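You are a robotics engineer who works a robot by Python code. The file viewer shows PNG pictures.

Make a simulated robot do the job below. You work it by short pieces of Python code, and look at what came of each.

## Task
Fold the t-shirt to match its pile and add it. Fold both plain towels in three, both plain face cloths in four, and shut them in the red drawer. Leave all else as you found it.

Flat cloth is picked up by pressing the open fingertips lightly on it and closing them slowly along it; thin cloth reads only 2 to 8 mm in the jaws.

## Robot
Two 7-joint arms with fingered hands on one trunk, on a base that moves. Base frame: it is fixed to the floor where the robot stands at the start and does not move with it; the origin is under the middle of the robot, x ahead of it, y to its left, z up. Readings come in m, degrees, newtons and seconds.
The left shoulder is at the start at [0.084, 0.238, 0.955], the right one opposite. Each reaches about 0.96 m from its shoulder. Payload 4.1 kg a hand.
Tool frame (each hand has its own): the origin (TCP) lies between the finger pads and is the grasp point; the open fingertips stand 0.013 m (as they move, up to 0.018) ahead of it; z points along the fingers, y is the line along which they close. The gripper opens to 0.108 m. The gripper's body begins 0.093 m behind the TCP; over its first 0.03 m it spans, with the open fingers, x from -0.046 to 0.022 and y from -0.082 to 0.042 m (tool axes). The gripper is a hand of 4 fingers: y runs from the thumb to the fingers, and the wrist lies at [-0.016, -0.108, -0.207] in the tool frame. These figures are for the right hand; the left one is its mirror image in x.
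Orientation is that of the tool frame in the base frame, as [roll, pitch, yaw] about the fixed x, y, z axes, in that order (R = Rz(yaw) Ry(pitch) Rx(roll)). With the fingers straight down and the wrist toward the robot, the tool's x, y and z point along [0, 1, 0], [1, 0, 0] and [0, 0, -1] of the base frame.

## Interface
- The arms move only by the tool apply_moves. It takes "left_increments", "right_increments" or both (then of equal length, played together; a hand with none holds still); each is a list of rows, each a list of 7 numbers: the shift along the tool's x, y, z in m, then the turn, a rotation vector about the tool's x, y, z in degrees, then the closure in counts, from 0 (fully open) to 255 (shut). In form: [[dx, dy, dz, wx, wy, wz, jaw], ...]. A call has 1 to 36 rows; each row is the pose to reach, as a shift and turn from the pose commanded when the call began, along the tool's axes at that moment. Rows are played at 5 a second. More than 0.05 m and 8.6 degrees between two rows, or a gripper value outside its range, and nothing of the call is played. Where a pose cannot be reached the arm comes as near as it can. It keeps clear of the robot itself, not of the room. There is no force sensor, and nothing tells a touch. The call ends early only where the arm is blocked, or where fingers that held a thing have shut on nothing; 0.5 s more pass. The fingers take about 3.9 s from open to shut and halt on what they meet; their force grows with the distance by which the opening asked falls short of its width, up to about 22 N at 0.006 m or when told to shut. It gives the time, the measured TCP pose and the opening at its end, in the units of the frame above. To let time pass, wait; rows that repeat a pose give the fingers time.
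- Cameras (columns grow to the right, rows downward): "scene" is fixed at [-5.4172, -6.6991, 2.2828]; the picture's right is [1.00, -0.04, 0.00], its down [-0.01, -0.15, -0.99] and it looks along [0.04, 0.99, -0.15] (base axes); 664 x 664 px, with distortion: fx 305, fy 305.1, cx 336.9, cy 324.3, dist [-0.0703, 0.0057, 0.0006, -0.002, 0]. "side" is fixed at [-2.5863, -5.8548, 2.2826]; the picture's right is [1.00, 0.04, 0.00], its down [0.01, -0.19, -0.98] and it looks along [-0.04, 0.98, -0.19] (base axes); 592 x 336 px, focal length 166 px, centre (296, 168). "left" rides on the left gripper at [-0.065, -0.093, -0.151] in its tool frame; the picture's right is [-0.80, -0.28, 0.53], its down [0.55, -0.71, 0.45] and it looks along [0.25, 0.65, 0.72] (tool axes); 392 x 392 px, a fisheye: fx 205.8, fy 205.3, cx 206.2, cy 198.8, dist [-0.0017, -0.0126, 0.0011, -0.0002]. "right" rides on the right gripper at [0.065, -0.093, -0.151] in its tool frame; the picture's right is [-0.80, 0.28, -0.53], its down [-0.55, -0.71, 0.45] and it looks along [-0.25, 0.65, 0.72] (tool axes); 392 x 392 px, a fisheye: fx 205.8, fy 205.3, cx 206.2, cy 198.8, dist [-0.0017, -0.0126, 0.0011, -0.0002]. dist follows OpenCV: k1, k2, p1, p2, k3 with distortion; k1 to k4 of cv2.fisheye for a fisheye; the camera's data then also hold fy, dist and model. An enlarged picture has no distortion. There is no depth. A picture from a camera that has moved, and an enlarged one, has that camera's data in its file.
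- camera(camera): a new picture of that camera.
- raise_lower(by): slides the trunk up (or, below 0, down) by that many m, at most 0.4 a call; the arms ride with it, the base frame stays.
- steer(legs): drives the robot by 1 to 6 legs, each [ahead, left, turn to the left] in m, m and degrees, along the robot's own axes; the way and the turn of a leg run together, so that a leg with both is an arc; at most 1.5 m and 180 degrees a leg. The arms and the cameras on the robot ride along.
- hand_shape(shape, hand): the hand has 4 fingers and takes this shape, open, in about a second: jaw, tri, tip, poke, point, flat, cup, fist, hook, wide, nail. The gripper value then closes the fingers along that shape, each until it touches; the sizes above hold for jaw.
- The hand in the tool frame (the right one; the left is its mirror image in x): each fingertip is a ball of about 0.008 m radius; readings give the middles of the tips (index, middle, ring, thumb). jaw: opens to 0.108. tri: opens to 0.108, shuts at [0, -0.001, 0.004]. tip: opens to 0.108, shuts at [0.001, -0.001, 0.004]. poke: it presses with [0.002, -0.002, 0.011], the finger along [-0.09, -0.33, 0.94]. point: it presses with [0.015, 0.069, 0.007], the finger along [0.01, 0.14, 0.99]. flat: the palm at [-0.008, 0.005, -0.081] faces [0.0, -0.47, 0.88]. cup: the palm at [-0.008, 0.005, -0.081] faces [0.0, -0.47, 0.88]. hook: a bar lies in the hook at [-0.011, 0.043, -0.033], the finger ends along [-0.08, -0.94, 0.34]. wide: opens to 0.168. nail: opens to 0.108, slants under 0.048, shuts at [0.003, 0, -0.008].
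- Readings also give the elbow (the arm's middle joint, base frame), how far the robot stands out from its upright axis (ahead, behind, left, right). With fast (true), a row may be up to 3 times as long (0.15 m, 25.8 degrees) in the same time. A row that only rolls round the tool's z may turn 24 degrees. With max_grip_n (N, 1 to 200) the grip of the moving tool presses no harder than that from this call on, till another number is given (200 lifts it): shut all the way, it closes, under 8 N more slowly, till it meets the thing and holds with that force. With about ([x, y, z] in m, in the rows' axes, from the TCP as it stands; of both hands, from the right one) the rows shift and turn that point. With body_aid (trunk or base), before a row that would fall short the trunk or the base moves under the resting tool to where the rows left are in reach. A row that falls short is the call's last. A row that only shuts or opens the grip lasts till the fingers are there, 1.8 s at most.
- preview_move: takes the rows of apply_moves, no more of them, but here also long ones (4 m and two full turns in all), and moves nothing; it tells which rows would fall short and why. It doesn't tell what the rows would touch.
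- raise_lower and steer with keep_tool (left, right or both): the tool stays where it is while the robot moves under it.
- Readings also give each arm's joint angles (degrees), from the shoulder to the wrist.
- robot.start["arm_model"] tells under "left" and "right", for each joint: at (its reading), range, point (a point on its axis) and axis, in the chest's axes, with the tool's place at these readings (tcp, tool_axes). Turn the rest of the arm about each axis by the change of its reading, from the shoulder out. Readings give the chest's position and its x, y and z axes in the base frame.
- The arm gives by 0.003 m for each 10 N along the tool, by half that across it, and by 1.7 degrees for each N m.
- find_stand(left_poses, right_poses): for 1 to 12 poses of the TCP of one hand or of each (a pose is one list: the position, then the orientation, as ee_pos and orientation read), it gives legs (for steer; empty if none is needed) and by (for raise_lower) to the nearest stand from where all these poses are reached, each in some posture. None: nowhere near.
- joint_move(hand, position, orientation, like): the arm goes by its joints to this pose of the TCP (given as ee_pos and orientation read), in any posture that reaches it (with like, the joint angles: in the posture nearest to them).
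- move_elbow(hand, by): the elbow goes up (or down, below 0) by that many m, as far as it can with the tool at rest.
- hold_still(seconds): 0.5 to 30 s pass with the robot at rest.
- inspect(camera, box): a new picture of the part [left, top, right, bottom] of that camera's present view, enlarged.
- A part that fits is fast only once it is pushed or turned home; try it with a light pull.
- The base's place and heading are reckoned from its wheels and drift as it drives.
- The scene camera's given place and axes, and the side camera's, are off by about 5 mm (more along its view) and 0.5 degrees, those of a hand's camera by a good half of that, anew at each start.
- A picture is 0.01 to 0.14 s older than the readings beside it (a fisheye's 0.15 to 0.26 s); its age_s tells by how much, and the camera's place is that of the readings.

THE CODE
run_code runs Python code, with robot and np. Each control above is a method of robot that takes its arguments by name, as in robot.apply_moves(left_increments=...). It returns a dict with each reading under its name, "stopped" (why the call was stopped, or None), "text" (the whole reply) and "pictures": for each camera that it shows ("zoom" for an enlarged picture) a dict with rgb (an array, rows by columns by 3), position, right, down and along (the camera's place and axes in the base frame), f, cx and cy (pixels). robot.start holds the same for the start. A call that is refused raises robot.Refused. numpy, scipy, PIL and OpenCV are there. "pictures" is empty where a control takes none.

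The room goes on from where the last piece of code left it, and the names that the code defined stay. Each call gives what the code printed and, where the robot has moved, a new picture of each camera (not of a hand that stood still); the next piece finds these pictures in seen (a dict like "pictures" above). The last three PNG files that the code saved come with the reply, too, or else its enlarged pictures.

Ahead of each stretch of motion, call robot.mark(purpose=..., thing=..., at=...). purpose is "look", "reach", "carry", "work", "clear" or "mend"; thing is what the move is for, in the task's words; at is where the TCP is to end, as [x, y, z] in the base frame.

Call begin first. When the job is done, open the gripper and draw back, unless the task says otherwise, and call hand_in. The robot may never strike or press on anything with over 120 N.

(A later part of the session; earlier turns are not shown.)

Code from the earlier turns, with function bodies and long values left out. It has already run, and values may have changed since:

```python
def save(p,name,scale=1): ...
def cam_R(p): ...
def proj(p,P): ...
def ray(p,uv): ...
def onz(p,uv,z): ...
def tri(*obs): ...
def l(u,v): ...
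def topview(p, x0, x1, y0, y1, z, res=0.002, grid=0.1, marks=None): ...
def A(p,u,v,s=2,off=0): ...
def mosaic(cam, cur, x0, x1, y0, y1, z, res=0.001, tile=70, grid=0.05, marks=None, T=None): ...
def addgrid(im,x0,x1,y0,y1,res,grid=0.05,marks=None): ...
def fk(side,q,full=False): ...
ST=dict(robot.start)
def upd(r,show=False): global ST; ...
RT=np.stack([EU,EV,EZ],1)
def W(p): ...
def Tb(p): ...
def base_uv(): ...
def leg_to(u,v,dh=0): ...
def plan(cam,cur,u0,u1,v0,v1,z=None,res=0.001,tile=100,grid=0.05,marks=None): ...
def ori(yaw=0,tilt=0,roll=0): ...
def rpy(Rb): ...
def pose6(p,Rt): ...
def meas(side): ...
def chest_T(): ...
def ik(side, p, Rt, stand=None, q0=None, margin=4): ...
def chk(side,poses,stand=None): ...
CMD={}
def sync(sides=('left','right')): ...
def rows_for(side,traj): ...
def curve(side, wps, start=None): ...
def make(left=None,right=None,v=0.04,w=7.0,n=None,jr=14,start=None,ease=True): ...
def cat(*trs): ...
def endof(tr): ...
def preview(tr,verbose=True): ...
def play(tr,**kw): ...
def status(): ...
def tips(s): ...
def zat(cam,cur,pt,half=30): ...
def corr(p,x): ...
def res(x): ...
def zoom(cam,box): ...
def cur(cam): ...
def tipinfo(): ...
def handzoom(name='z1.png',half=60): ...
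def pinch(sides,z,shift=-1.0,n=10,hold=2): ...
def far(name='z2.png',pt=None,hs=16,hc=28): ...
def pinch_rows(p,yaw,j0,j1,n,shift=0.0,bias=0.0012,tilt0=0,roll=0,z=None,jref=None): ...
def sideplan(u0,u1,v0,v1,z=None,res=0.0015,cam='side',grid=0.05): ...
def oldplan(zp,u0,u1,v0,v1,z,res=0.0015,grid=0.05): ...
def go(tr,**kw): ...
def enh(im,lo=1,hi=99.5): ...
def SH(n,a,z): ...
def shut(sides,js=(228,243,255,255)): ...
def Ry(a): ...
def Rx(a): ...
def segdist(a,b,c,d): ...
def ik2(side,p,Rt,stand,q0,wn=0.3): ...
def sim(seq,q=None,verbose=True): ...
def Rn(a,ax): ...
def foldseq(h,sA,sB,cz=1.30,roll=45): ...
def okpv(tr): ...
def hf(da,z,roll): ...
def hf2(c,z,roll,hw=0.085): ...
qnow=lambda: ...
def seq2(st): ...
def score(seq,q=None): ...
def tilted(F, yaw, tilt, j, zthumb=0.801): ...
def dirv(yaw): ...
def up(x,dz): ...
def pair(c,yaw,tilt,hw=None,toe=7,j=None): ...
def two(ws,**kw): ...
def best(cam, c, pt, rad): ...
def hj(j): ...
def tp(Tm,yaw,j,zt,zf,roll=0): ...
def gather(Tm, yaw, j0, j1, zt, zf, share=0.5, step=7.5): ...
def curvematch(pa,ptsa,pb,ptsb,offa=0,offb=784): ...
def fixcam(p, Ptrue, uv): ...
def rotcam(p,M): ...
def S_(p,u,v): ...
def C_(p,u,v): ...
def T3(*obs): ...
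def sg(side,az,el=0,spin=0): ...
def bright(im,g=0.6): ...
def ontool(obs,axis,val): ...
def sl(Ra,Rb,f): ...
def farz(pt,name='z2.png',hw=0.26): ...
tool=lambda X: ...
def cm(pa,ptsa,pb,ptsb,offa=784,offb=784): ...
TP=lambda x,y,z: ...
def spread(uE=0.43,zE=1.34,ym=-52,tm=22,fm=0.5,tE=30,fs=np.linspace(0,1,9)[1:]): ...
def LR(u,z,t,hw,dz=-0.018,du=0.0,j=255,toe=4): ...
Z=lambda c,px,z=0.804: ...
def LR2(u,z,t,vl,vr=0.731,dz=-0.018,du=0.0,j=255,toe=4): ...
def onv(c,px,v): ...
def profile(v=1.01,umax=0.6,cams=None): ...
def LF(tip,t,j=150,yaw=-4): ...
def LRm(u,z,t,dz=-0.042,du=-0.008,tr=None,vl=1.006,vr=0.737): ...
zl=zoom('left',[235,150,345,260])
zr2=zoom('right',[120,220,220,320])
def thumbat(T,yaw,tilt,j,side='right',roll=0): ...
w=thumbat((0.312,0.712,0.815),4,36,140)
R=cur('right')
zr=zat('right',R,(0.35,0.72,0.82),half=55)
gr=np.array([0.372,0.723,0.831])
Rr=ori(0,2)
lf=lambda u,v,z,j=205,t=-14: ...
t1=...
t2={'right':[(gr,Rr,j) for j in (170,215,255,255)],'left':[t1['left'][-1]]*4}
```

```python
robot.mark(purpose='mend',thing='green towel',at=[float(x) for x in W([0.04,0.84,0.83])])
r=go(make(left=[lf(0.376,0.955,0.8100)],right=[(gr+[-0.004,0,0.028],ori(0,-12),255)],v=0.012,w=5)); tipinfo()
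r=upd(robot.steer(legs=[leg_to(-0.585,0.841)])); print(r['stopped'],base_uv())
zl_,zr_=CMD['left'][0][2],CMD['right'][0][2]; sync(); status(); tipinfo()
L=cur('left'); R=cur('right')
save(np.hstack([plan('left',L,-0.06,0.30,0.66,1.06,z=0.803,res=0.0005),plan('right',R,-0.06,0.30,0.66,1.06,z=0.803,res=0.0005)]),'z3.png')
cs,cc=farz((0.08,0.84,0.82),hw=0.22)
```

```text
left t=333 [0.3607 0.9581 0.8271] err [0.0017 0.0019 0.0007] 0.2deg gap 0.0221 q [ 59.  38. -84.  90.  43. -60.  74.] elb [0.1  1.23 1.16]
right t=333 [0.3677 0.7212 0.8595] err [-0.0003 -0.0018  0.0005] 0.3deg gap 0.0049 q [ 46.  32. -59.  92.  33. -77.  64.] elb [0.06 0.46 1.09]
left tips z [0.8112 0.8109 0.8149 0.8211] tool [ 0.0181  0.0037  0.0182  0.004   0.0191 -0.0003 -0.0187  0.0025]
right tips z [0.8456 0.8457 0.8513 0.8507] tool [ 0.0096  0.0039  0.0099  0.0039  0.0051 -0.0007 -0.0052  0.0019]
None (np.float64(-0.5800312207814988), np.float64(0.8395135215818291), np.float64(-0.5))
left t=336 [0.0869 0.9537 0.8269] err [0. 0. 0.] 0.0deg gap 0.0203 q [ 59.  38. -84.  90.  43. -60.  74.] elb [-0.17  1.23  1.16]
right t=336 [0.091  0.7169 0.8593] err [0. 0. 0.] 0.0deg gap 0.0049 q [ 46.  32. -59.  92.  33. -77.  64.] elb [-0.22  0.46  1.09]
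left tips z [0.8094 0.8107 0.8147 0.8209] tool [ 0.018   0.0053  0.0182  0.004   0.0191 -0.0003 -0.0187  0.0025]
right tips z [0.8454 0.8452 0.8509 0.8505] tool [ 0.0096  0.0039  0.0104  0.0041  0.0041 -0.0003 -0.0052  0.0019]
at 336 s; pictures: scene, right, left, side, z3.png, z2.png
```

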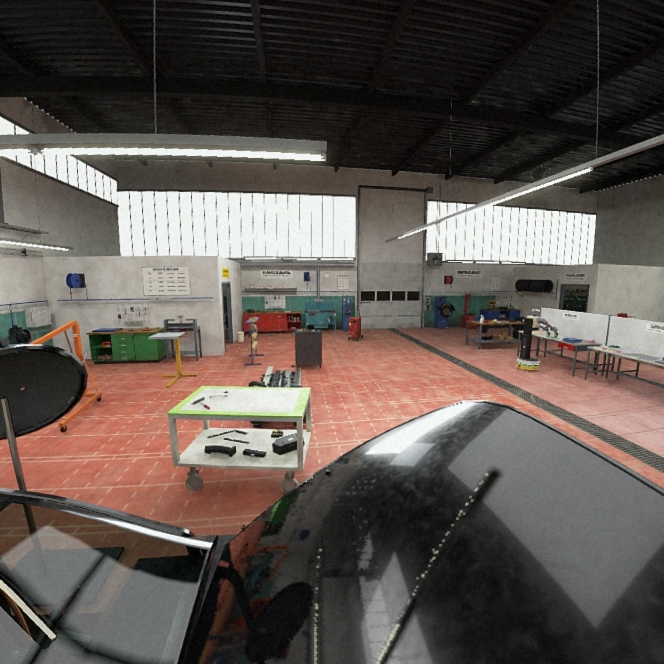

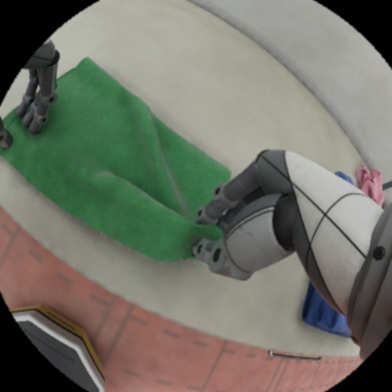

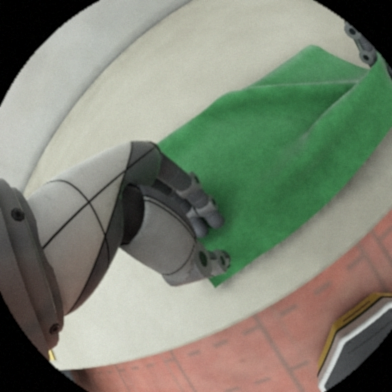

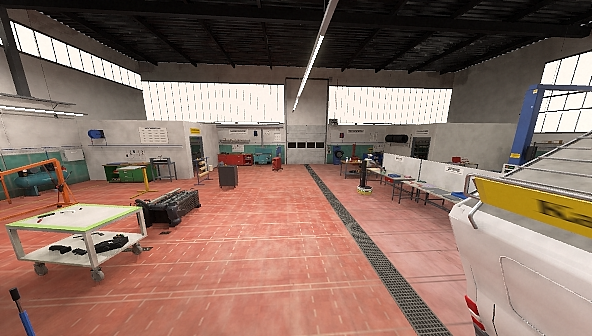

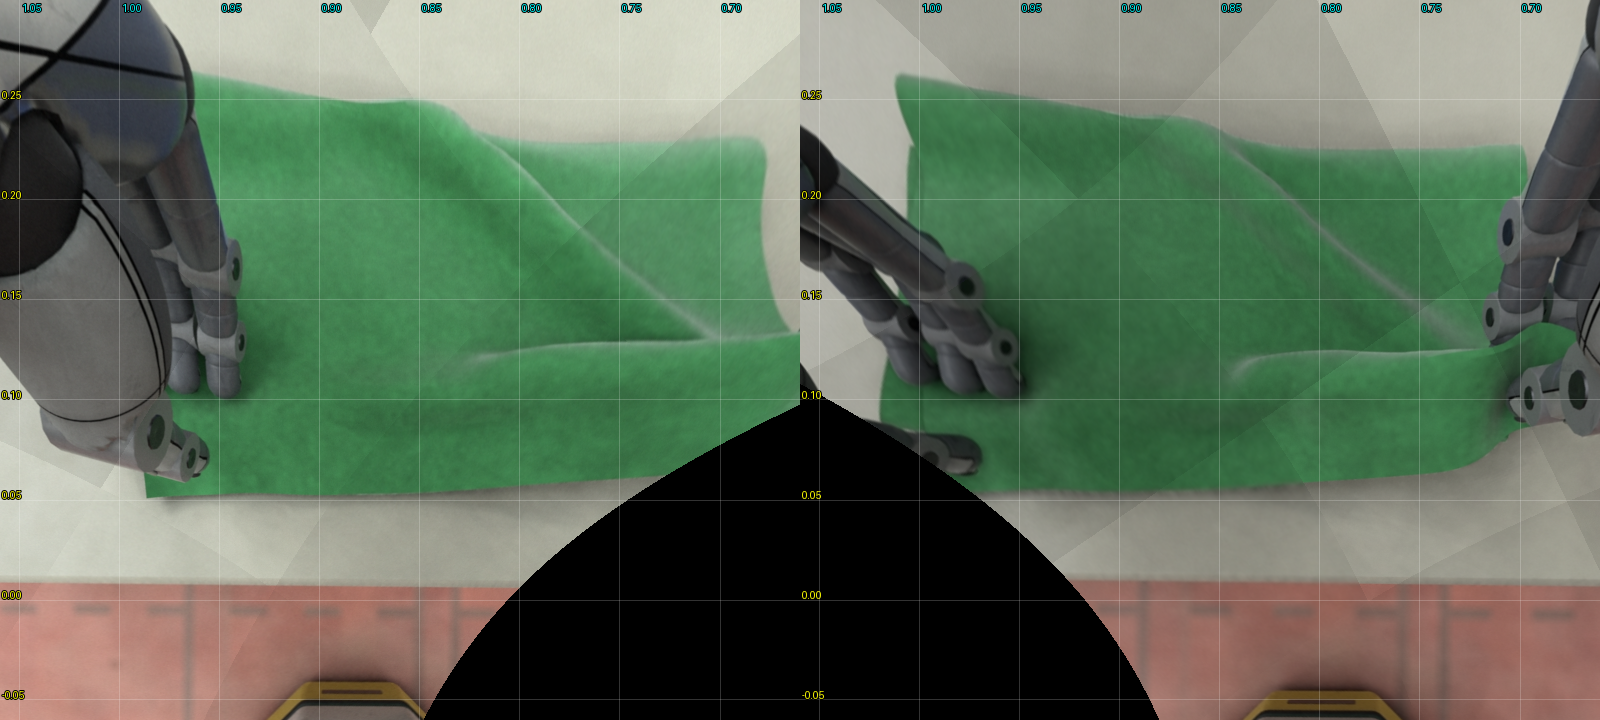

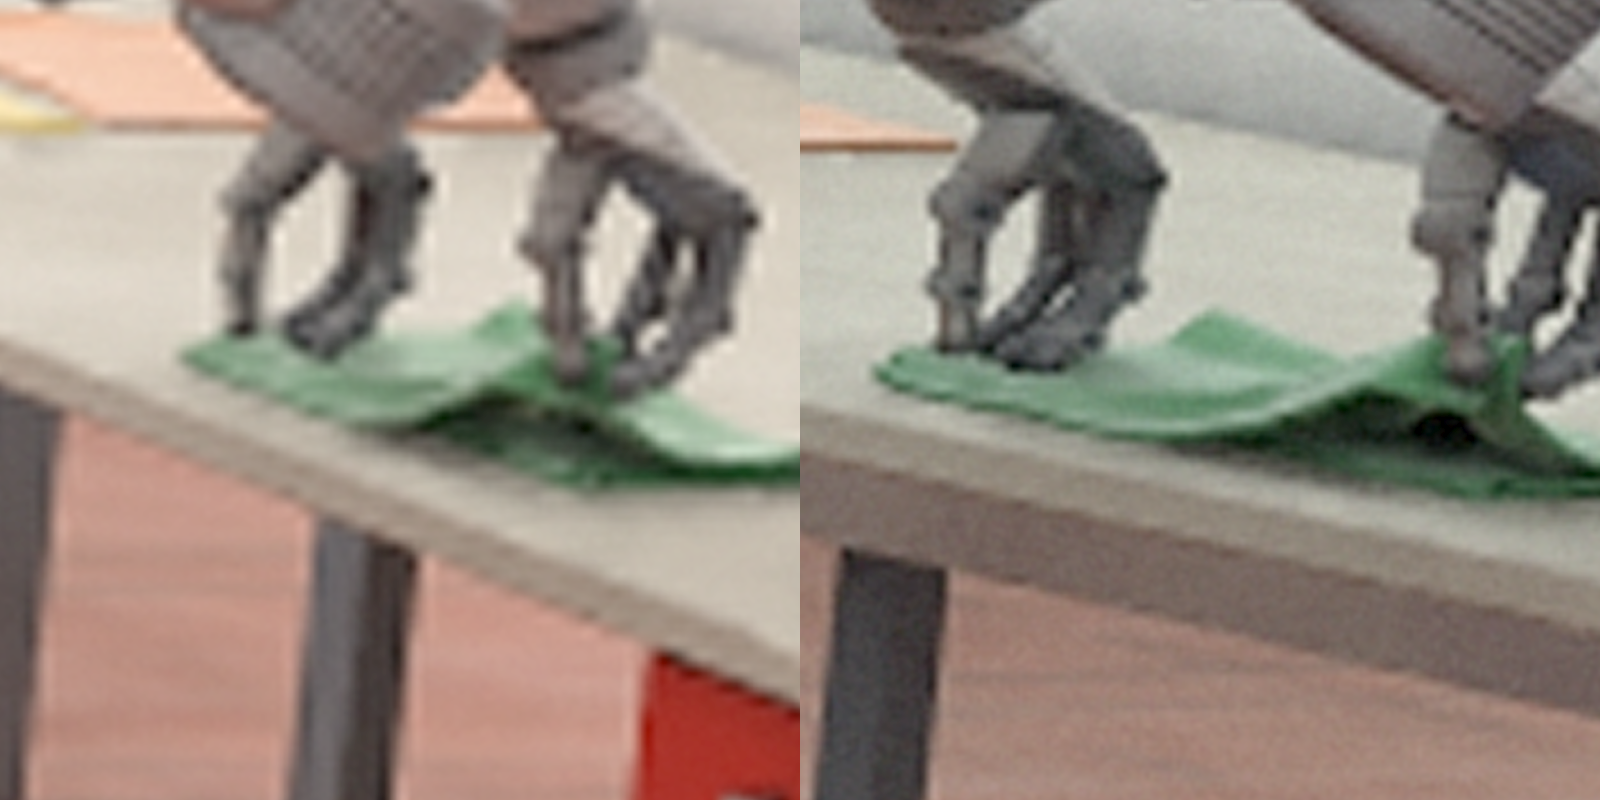

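```python
pl,Rl=CMD['left']; pr_,Rr_=CMD['right']; pl=np.array([pl[0],pl[1],zl_])
t1=make(left=[(pl+[-0.071,0,0],Rl,205)],right=[(pr_+[-0.071,0,-0.016],ori(0,-16),255)],v=0.016)
r=go(t1)
robot.mark(purpose='clear',thing='green towel',at=[float(x) for x in W([0.0,0.84,0.88])])
pl,Rl=CMD['left']; pr_,Rr_=CMD['right']
r=go(make(left=[(pl+[0,0,0.006],Rl,200),(pl+[-0.003,0.003,0.02],ori(-4,-8),185),(pl+[-0.01,0.012,0.05],ori(-4,2),165)],right=[(pr_+[-0.002,0,0.002],ori(0,-10),210),(pr_+[-0.006,0,0.010],ori(0,-4),160),(pr_+[-0.012,-0.004,0.045],ori(0,3),140)],v=0.016,w=5,jr=16))
L=cur('left'); R=cur('right')
save(np.hstack([plan('left',L,-0.08,0.22,0.66,1.06,z=0.805,res=0.0005),plan('right',R,-0.08,0.22,0.66,1.06,z=0.805,res=0.0005)]),'z3.png')
cs,cc=farz((0.03,0.84,0.81),hw=0.20); zh=zoom('right',[240,300,360,392]); save(bright(zh['rgb'],.7),'z1.png',2)
```

```text
left t=337 [0.0161 0.9535 0.8269] err [ 0.0002 -0.0001  0.0005] 0.1deg gap 0.0211 q [ 55.  42. -85. 104.  36. -66.  83.] elb [-0.19  1.26  1.15]
right t=337 [0.0199 0.7165 0.8434] err [-0.0001 -0.0004  0.0001] 0.2deg gap 0.0049 q [ 40.  35. -59. 103.  32. -82.  67.] elb [-0.25  0.44  1.07]
left t=340 [0.0057 0.9656 0.8765] err [-0.0002 -0.0001  0.0001] 0.2deg gap 0.0364 q [ 50.  48. -85. 116.  14. -71.  93.] elb [-0.22  1.3   1.15]
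right t=340 [0.0074 0.7125 0.8883] err [-0.0006 -0.0004  0.    ] 0.3deg gap 0.0447 q [ 34.  39. -61. 116.   9. -82.  74.] elb [-0.28  0.41  1.05]
at 340 s; pictures: scene, right, left, side, z3.png, z2.png, z1.png
```

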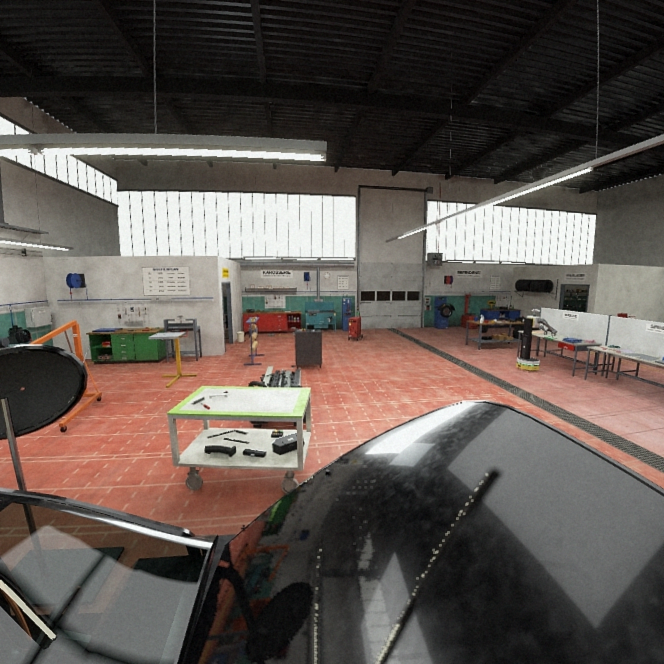

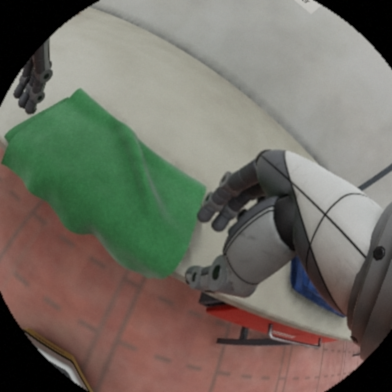

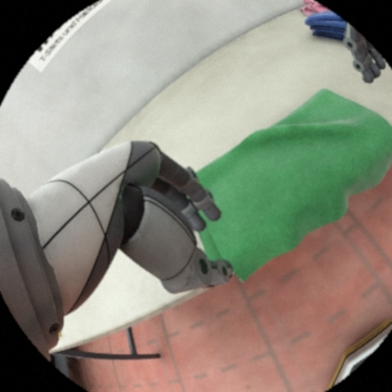

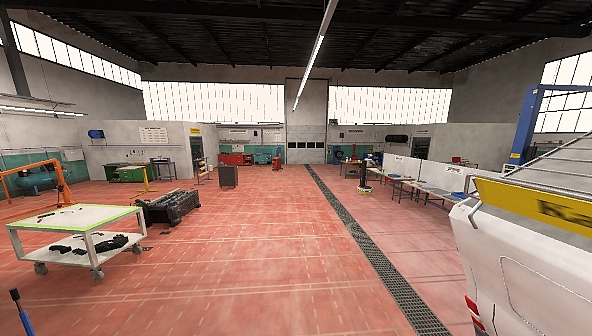

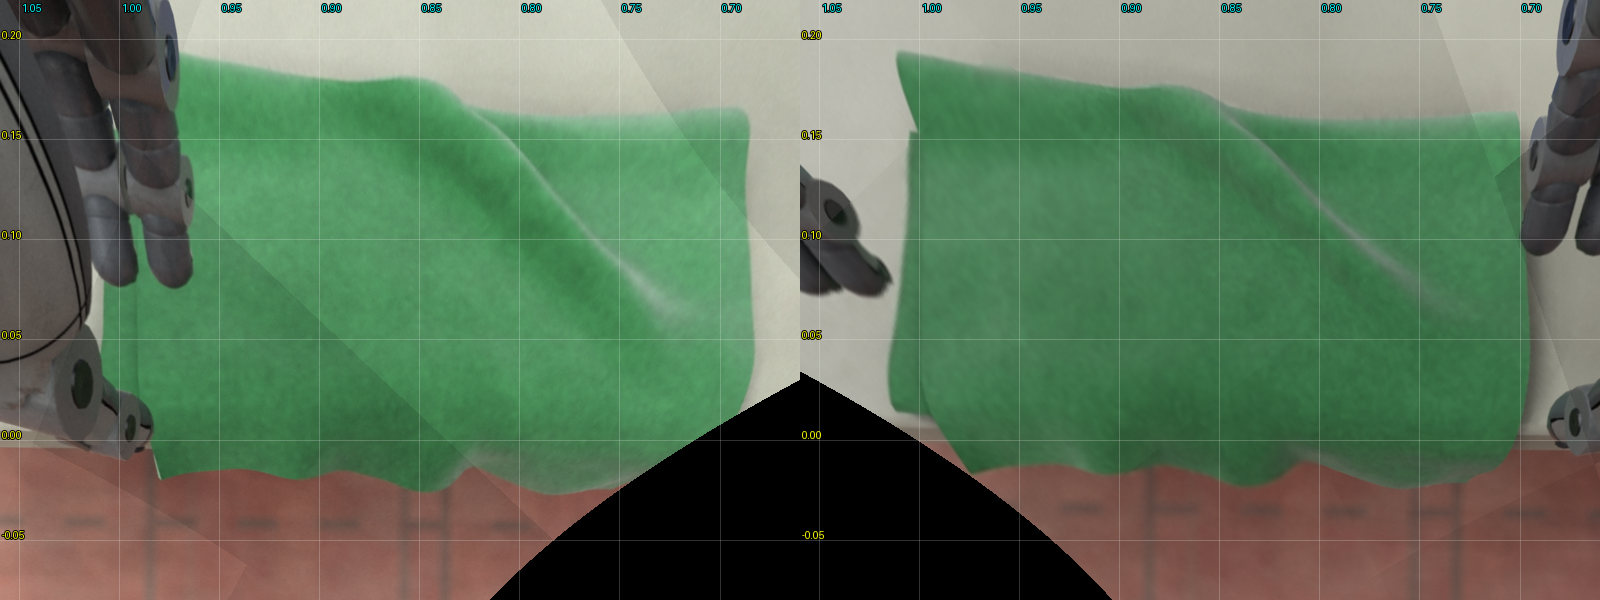

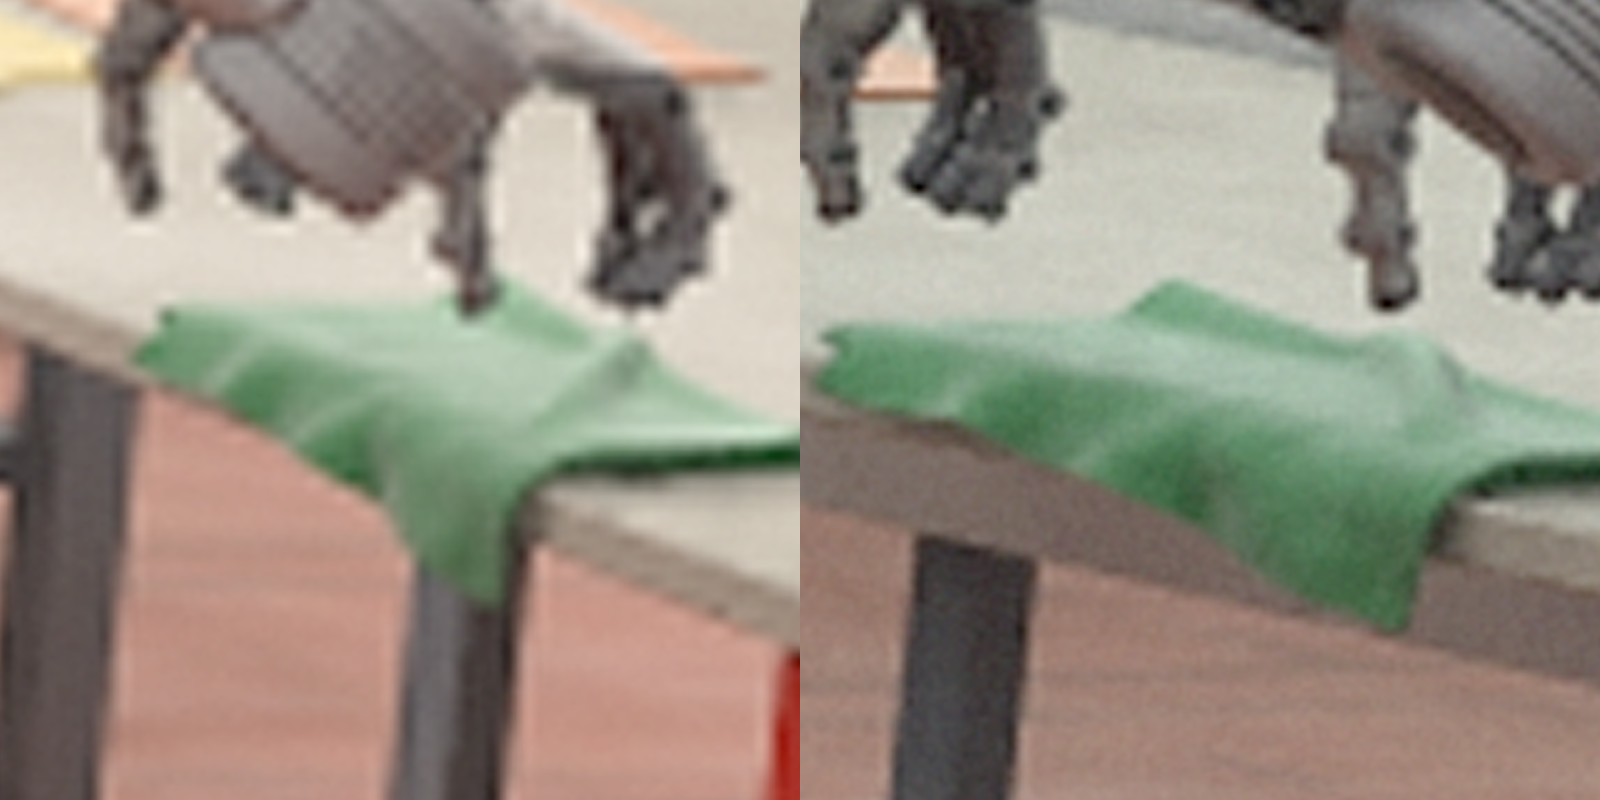

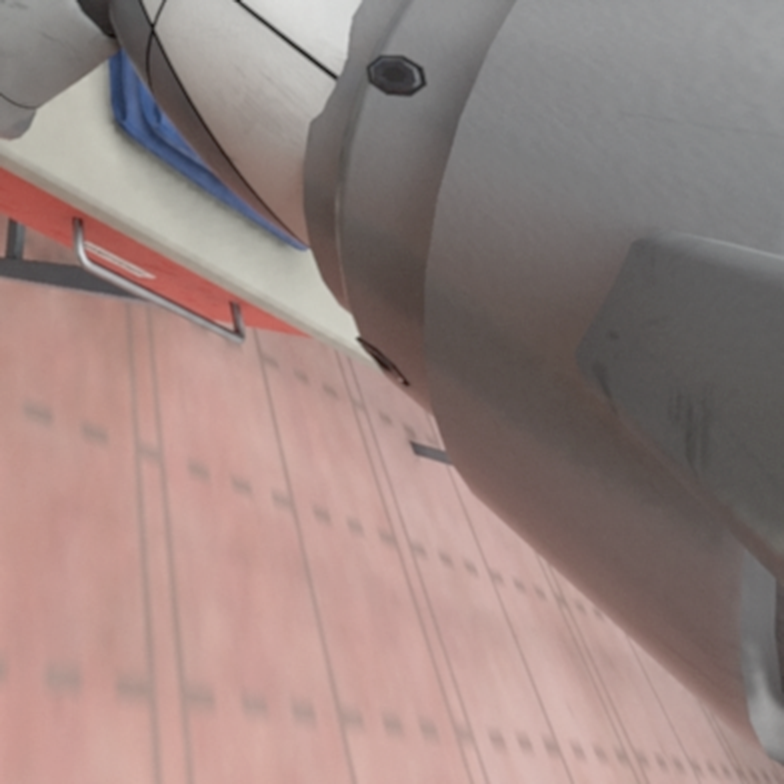

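```python
zh1=zh
for nm,px in [('Lbase',(78,220)),('Lbend',(80,258)),('Rbase',(234,303)),('Rbend',(243,340))]:
    print(nm,[Z(*A(zh,*px),z).tolist() for z in (0.72,0.73)])
cs,cc=farz((0.0,0.31,0.72),hw=0.2)
print(ST['stands out'], ST['chest position'], ST['trunk travel left (down, up)'])
```

```text
Lbase [[0.015, 0.418, 0.72], [0.011, 0.43, 0.73]]
Lbend [[-0.014, 0.416, 0.72], [-0.016, 0.427, 0.73]]
Rbase [[0.012, 0.175, 0.72], [0.009, 0.194, 0.73]]
Rbend [[-0.016, 0.172, 0.72], [-0.019, 0.191, 0.73]]
[0.66, 0.29, 0.54, 0.51] [-0.0251, 0.6308, 1.2987] [-0.806, 0.134]
at 340 s; pictures: z2.png
```

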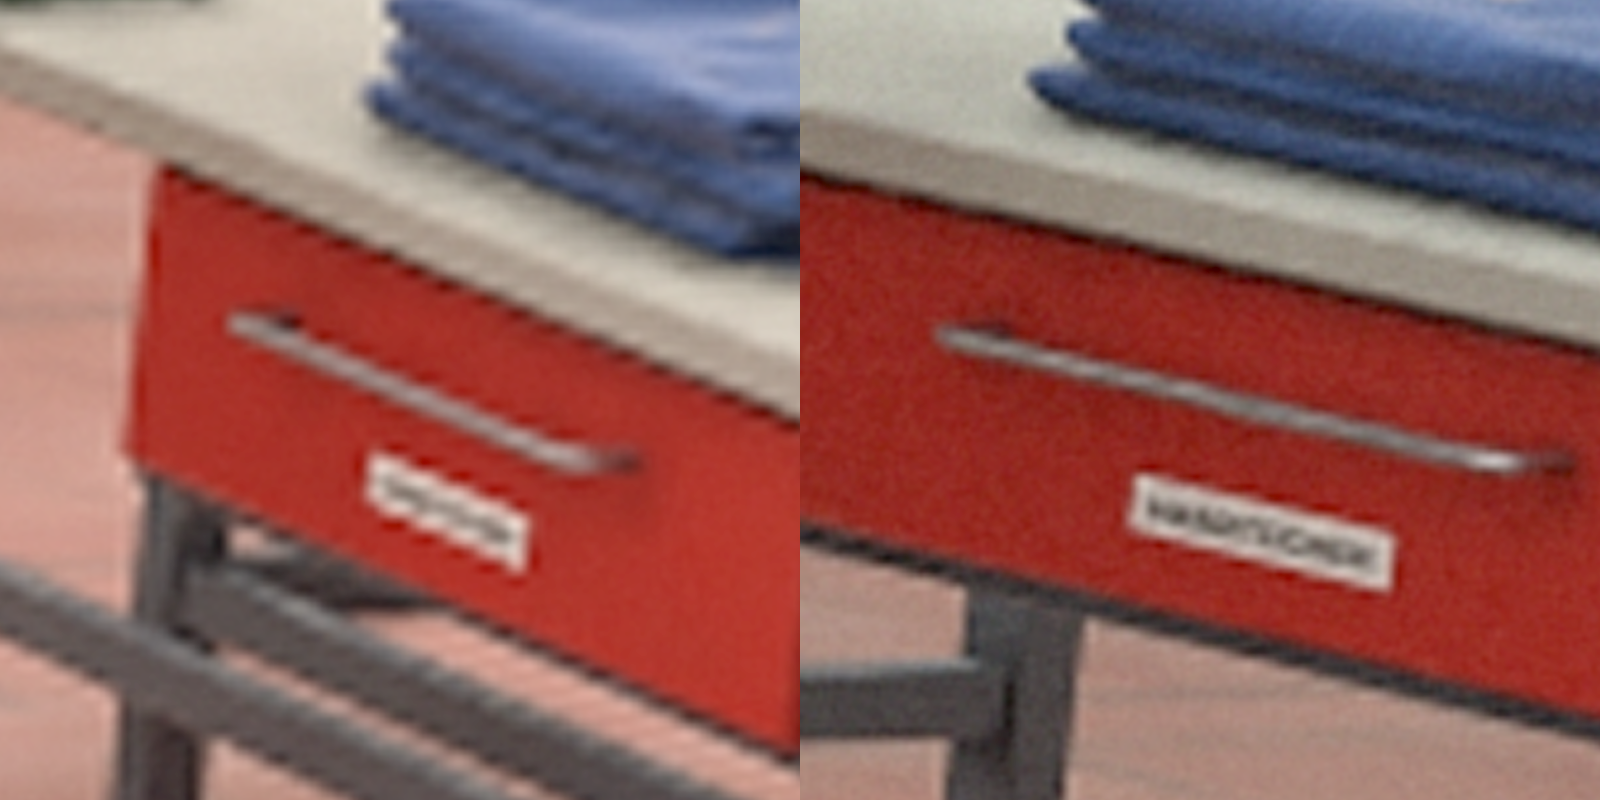

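```python
b=base_uv()
for cz in (1.15,1.05):
  for tilt,yaw in ((62,0),(75,0)):
    s1=(*b,1.30); s2=(*b,cz); d=1.30-cz
    print(cz,tilt); Lp=((-0.10,0.96,0.80),ori(-4,60))
    sim([(s1,((-0.10,0.96,0.80+d),Lp[1]),((-0.10,0.385,0.74+d),ori(yaw,tilt))),(s2,Lp,((-0.01,0.385,0.728),ori(yaw,tilt))),(s2,None,((-0.18,0.385,0.728),ori(yaw,tilt))),(s2,None,((-0.36,0.385,0.728),ori(yaw,tilt)))],q=qnow())
```

```text
1.15 62
 L e0.000 [  34   45 -101  115  -68  -96  114] elb[-0.3   1.31  1.06] R e0.000 [ -3  71 -55  91 -95 -66 163] elb[-0.51  0.25  1.15] d=0.48
 L e0.000 [ 32  45 -99 115 -69 -95 114] elb[-0.3   1.31  0.91] R e0.000 [  8  65 -56  80 -95 -59 165] elb[-0.45  0.26  0.97] d=0.48
 R e0.000 [ -7  74 -63  93 -96 -77 163] elb[-0.53  0.24  1.01]
 R e0.000 [ -22   76  -71   94 -104  -97  163] elb[-0.59  0.24  1.04]
1.15 75
 L e0.000 [  34   45 -101  115  -68  -96  114] elb[-0.3   1.31  1.06] R e0.000 [  6  66 -68  80 -96 -85 167] elb[-0.47  0.26  1.12] d=0.48
 L e0.000 [ 32  45 -99 115 -69 -95 114] elb[-0.3   1.31  0.91] R e0.006 [ 18  61 -76  71 -90 -81 168] elb[-0.4   0.28  0.95] d=0.48
 R e0.000 [  5  68 -81  83 -95 -98 165] elb[-0.48  0.25  0.98]
 R e0.000 [ -15   69  -77   84 -105 -111  165] elb[-0.58  0.26  0.99]
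1.05 62
 L e0.000 [ 34  48 -92 131 -65 -94 100] elb[-0.3   1.32  1.08] R e0.000 [-26  22   7 117  -7   8  32] elb[-0.66  0.46  0.97] d=0.48
 L e0.000 [ 32  48 -90 131 -66 -93  99] elb[-0.31  1.32  0.82] R e0.000 [-13  23   5 107  -5   5  29] elb[-0.57  0.45  0.7 ] d=0.48
 R e0.000 [-36  17  11 118 -19  19  43] elb[-0.72  0.5   0.74]
 R e0.000 [-53   0  29 116 -34  49  60] elb[-0.8   0.62  0.79]
1.05 75
 L e0.000 [ 34  48 -92 131 -65 -94 100] elb[-0.3   1.32  1.08] R e0.000 [-22  12  14 106 -17  28  36] elb[-0.63  0.52  0.94] d=0.48
 L e0.000 [ 32  48 -90 131 -66 -93  99] elb[-0.31  1.32  0.82] R e0.000 [-10  14  11  97 -13  25  30] elb[-0.55  0.5   0.68] d=0.48
 R e0.000 [-29   4  22 107 -29  40  48] elb[-0.67  0.57  0.7 ]
 R e0.000 [-45  -5  33 108 -29  62  55] elb[-0.76  0.65  0.75]
at 340 s; pictures: none, as the robot has not moved
```

```python
rf=lambda u,v,z,j=200,t=-12:(np.array([u,v,z+0.008])-ori(0,t)@[0,hj(j),0.004],ori(0,t),j)
robot.mark(purpose='mend',thing='green towel',at=[float(x) for x in W([0.06,0.745,0.827])])
t1=make(right=[rf(0.036,0.742,0.84,185,-6),rf(0.036,0.745,0.8095)],v=0.02)
t2=make(right=[rf(0.076,0.745,0.8095)],v=0.012,start=endof(t1))
t3=make(right=[rf(0.076,0.743,0.835),((0.02,0.72,0.89),ori(0,8),185)],v=0.025,start=endof(t2))
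r=go(cat(t1,t2,t3))
L=cur('left'); R=cur('right')
save(np.hstack([plan('left',L,-0.08,0.22,0.66,1.06,z=0.805,res=0.0005),plan('right',R,-0.08,0.22,0.66,1.06,z=0.805,res=0.0005)]),'z3.png')
cs,cc=farz((0.03,0.84,0.81),hw=0.20)
```

```text
left t=344 [0.0054 0.9656 0.8765] err [-0.0005 -0.0001  0.0001] 0.3deg gap 0.0364 q [ 50.  48. -85. 116.  14. -71.  93.] elb [-0.22  1.3   1.15]
right t=344 [0.02   0.7201 0.8908] err [-0.      0.0001  0.0008] 0.4deg gap 0.0265 q [ 33.  38. -62. 114.   2. -79.  76.] elb [-0.29  0.41  1.05]
at 344 s; pictures: scene, right, side, z3.png, z2.png
```

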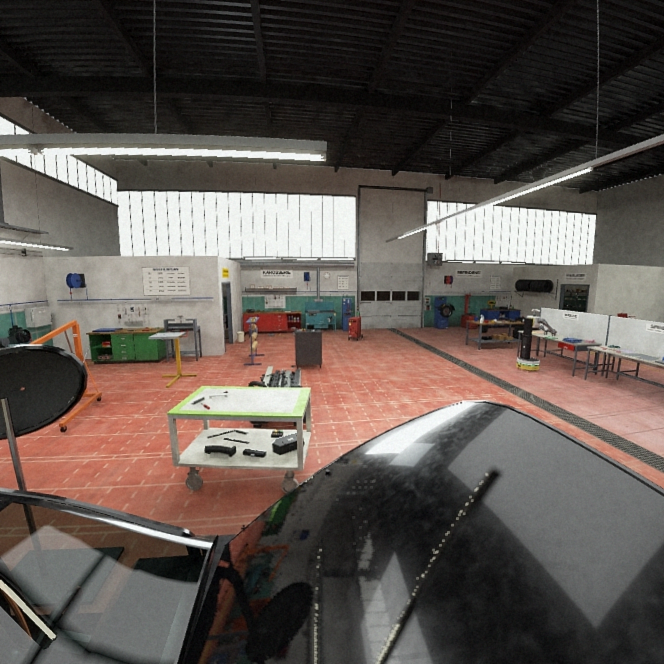

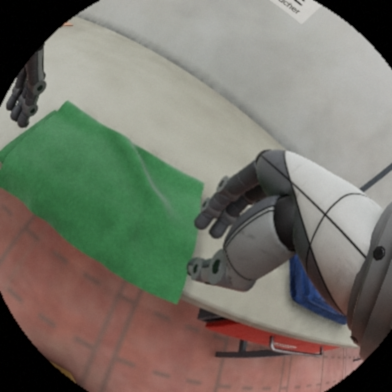

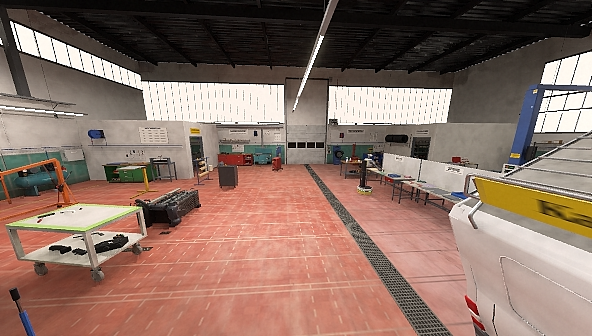

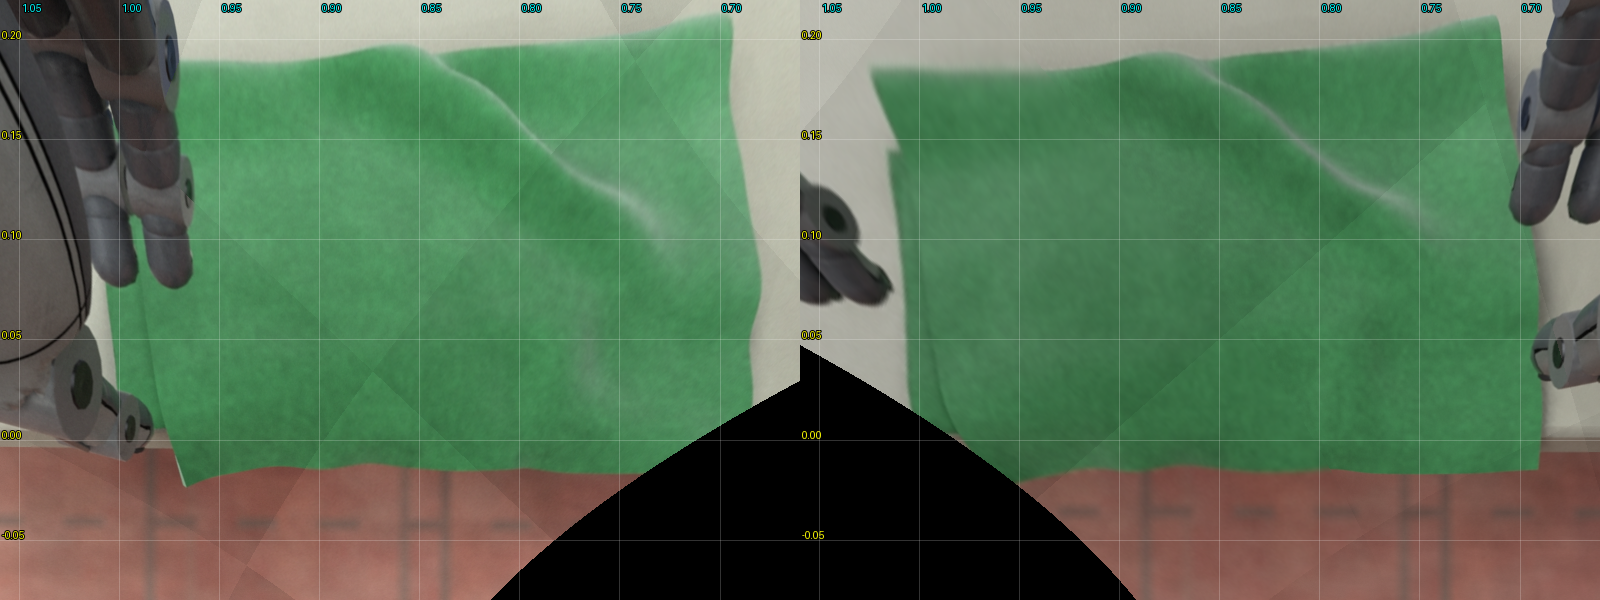

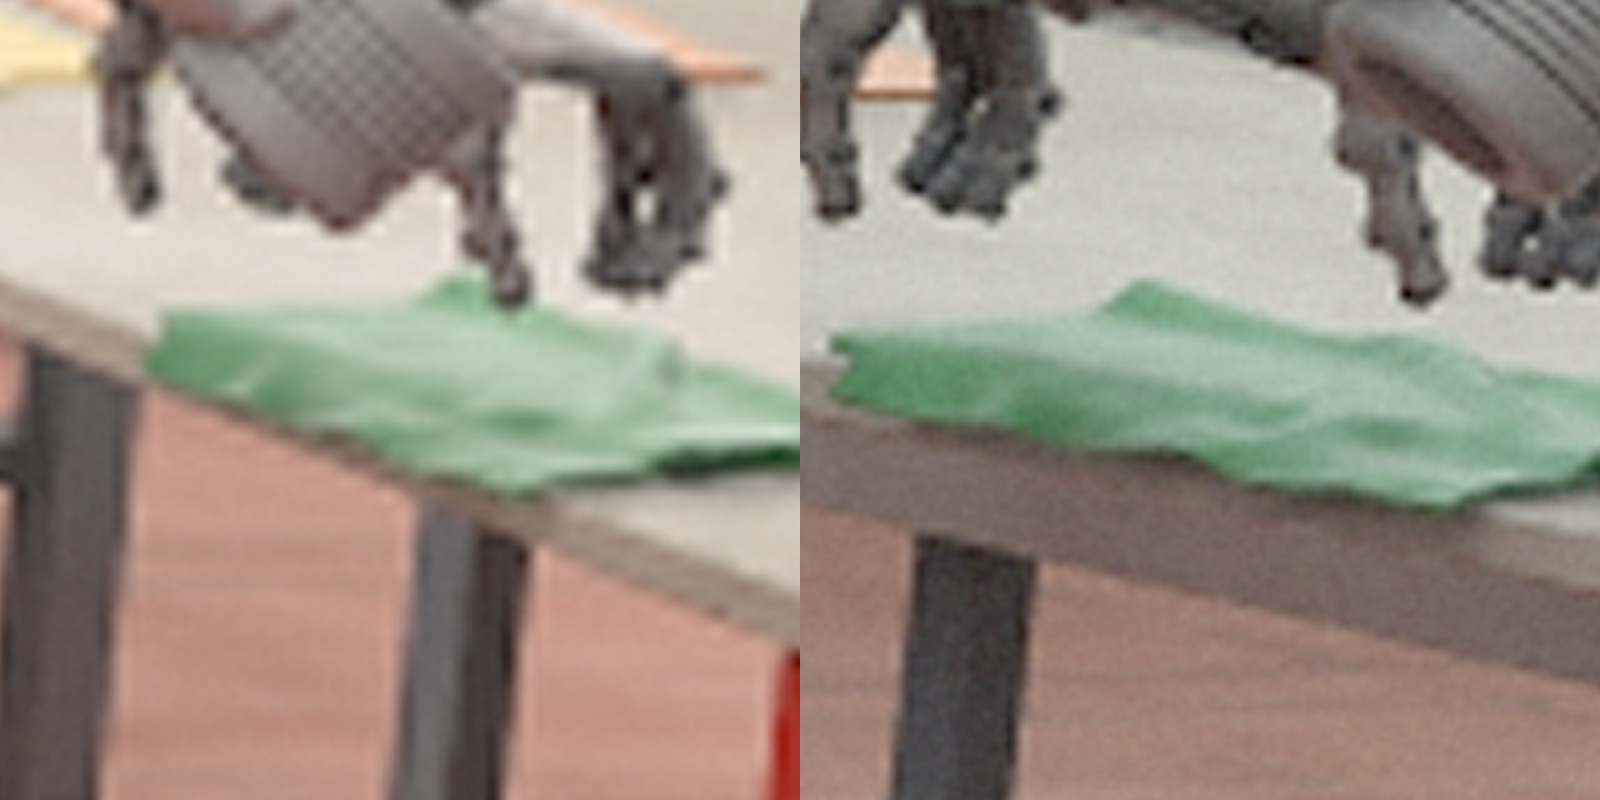

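```python
robot.mark(purpose='reach',thing='red drawer',at=[float(x) for x in W([-0.012,0.38,0.728])])
tr=make(right=[((-0.05,0.58,0.925),ori(-4,35),175),((-0.085,0.385,0.925),ori(-8,62),165)],left=[((-0.03,0.962,0.94),ori(-4,30),160),((-0.085,0.958,0.99),ori(-4,58),150)],w=7)
r=go(tr)
if r:
    r=upd(robot.raise_lower(by=-0.18)); print(r['stopped']); sync(); status()
    L=cur('left'); R=cur('right'); zr=zat('right',R,(-0.01,0.385,0.735),half=70); save(np.hstack([bright(R['rgb'],.8),bright(zr['rgb'],.8)]),'z1.png',2)
```

```text
left t=347 [-0.0857  0.9583  0.9897] err [-0.0007  0.0003 -0.0003] 0.2deg gap 0.0429 q [ 34.  46. -94. 121. -64. -92. 107.] elb [-0.3   1.32  1.07]
right t=347 [-0.0856  0.3855  0.9242] err [-0.0006  0.0005 -0.0008] 0.2deg gap 0.0354 q [ -7.  69. -48.  98. -86. -64. 150.] elb [-0.53  0.25  1.14]
None
left t=350 [-0.0853  0.9586  0.8104] err [0. 0. 0.] 0.0deg gap 0.0432 q [ 34.  46. -95. 122. -64. -93. 107.] elb [-0.3   1.32  0.89]
right t=350 [-0.0857  0.3852  0.7451] err [0. 0. 0.] 0.0deg gap 0.0354 q [ -7.  70. -48.  99. -86. -64. 150.] elb [-0.52  0.25  0.96]
at 350 s; pictures: scene, right, left, side, z1.png
```

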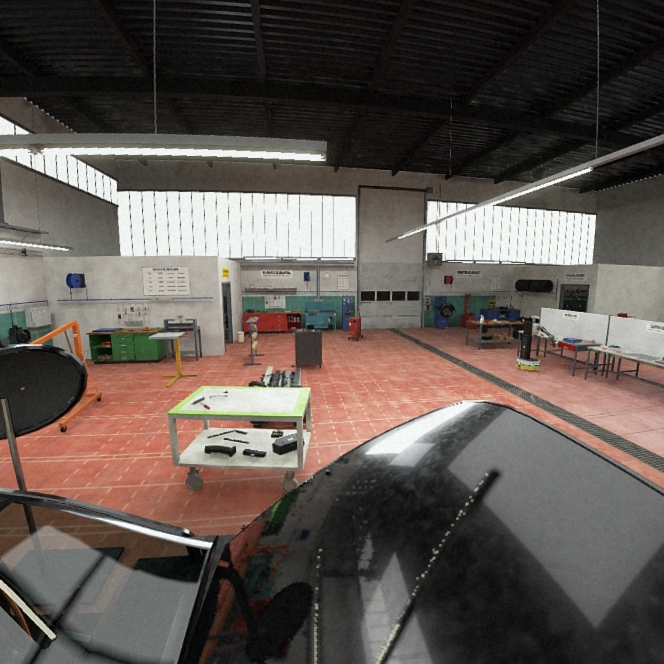

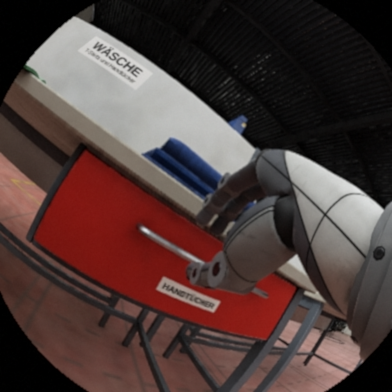

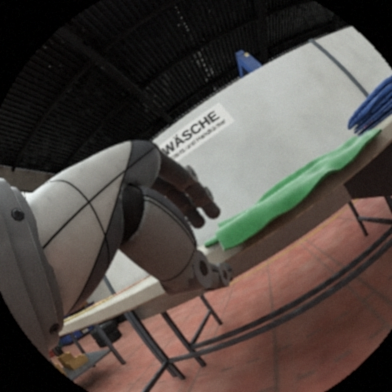

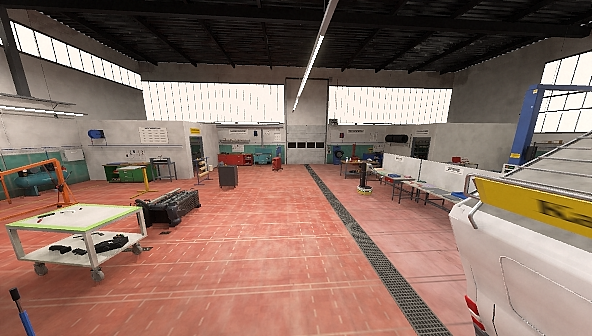

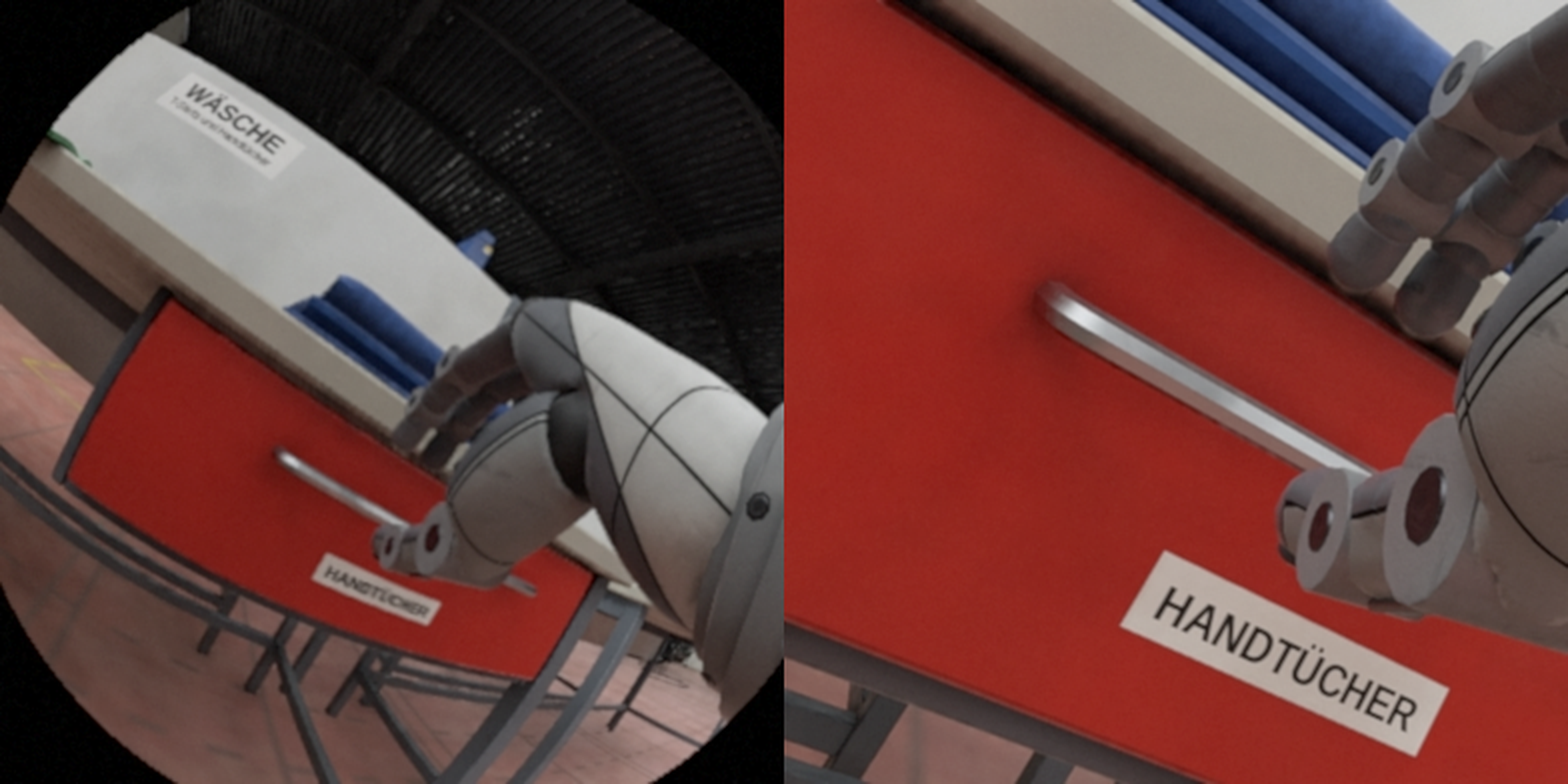

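```python
print('Lbase',T3(A(zh1,78,220),A(zr,1050,295,off=784)),'Lbend',T3(A(zh1,81,257),A(zr,1066,313,off=784)))
def onu(c,px,u):
    o,d=ray(c,px); o=Tb(o); d=RT.T@d; return (o+d*(u-o[0])/d[0]).round(3)
print('bar',[onu(*A(zr,*px,off=784),-0.016) for px in [(1090,328),(1200,388),(1340,470)]])
print('front',[onu(*A(R,*px),0.012) for px in [(172,298),(68,480),(533,678),(593,575)]])
print('slab top/bottom',onu(*A(zr,1200,70,off=784),0.0),onu(*A(zr,1100,105,off=784),0.0))
Rh=ori(-6,68); bar=np.array([-0.016,0.378,0.728]); gh=bar+Rh[:,2]*0.006
t1=make(right=[(gh-Rh[:,2]*0.03,Rh,180),(gh,Rh,180)],v=0.02); t2=make(right=[(gh+[-0.36,0,0],Rh,255)],start=endof(t1))
print(okpv(cat(t1,t2)))
s2=(*base_uv(),1.12); sim([(s2,None,(gh,Rh)),(s2,None,(gh+[-0.18,0,0],Rh)),(s2,None,(gh+[-0.36,0,0],Rh))],q=qnow());
```

```text
Lbase (array([0.013, 0.425, 0.725]), [0.001, 0.001]) Lbend (array([-0.014,  0.424,  0.725]), [0.0023, 0.0023])
bar [array([-0.016,  0.419,  0.723]), array([-0.016,  0.387,  0.724]), array([-0.016,  0.34 ,  0.723])]
front [array([0.012, 0.539, 0.765]), array([0.012, 0.538, 0.629]), array([0.012, 0.069, 0.631]), array([0.012, 0.07 , 0.766])]
slab top/bottom [0.    0.429 0.794] [0.    0.445 0.771]
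(True, 'every row is in reach\nright ')
 R e0.000 [  5  62 -51  82 -92 -64 159] elb[-0.46  0.27  0.92]
 R e0.000 [-11  72 -59  96 -95 -84 158] elb[-0.55  0.24  0.98]
 R e0.000 [ -26   74  -68   96 -103 -104  160] elb[-0.61  0.25  1.  ]
at 350 s; pictures: scene, side
```

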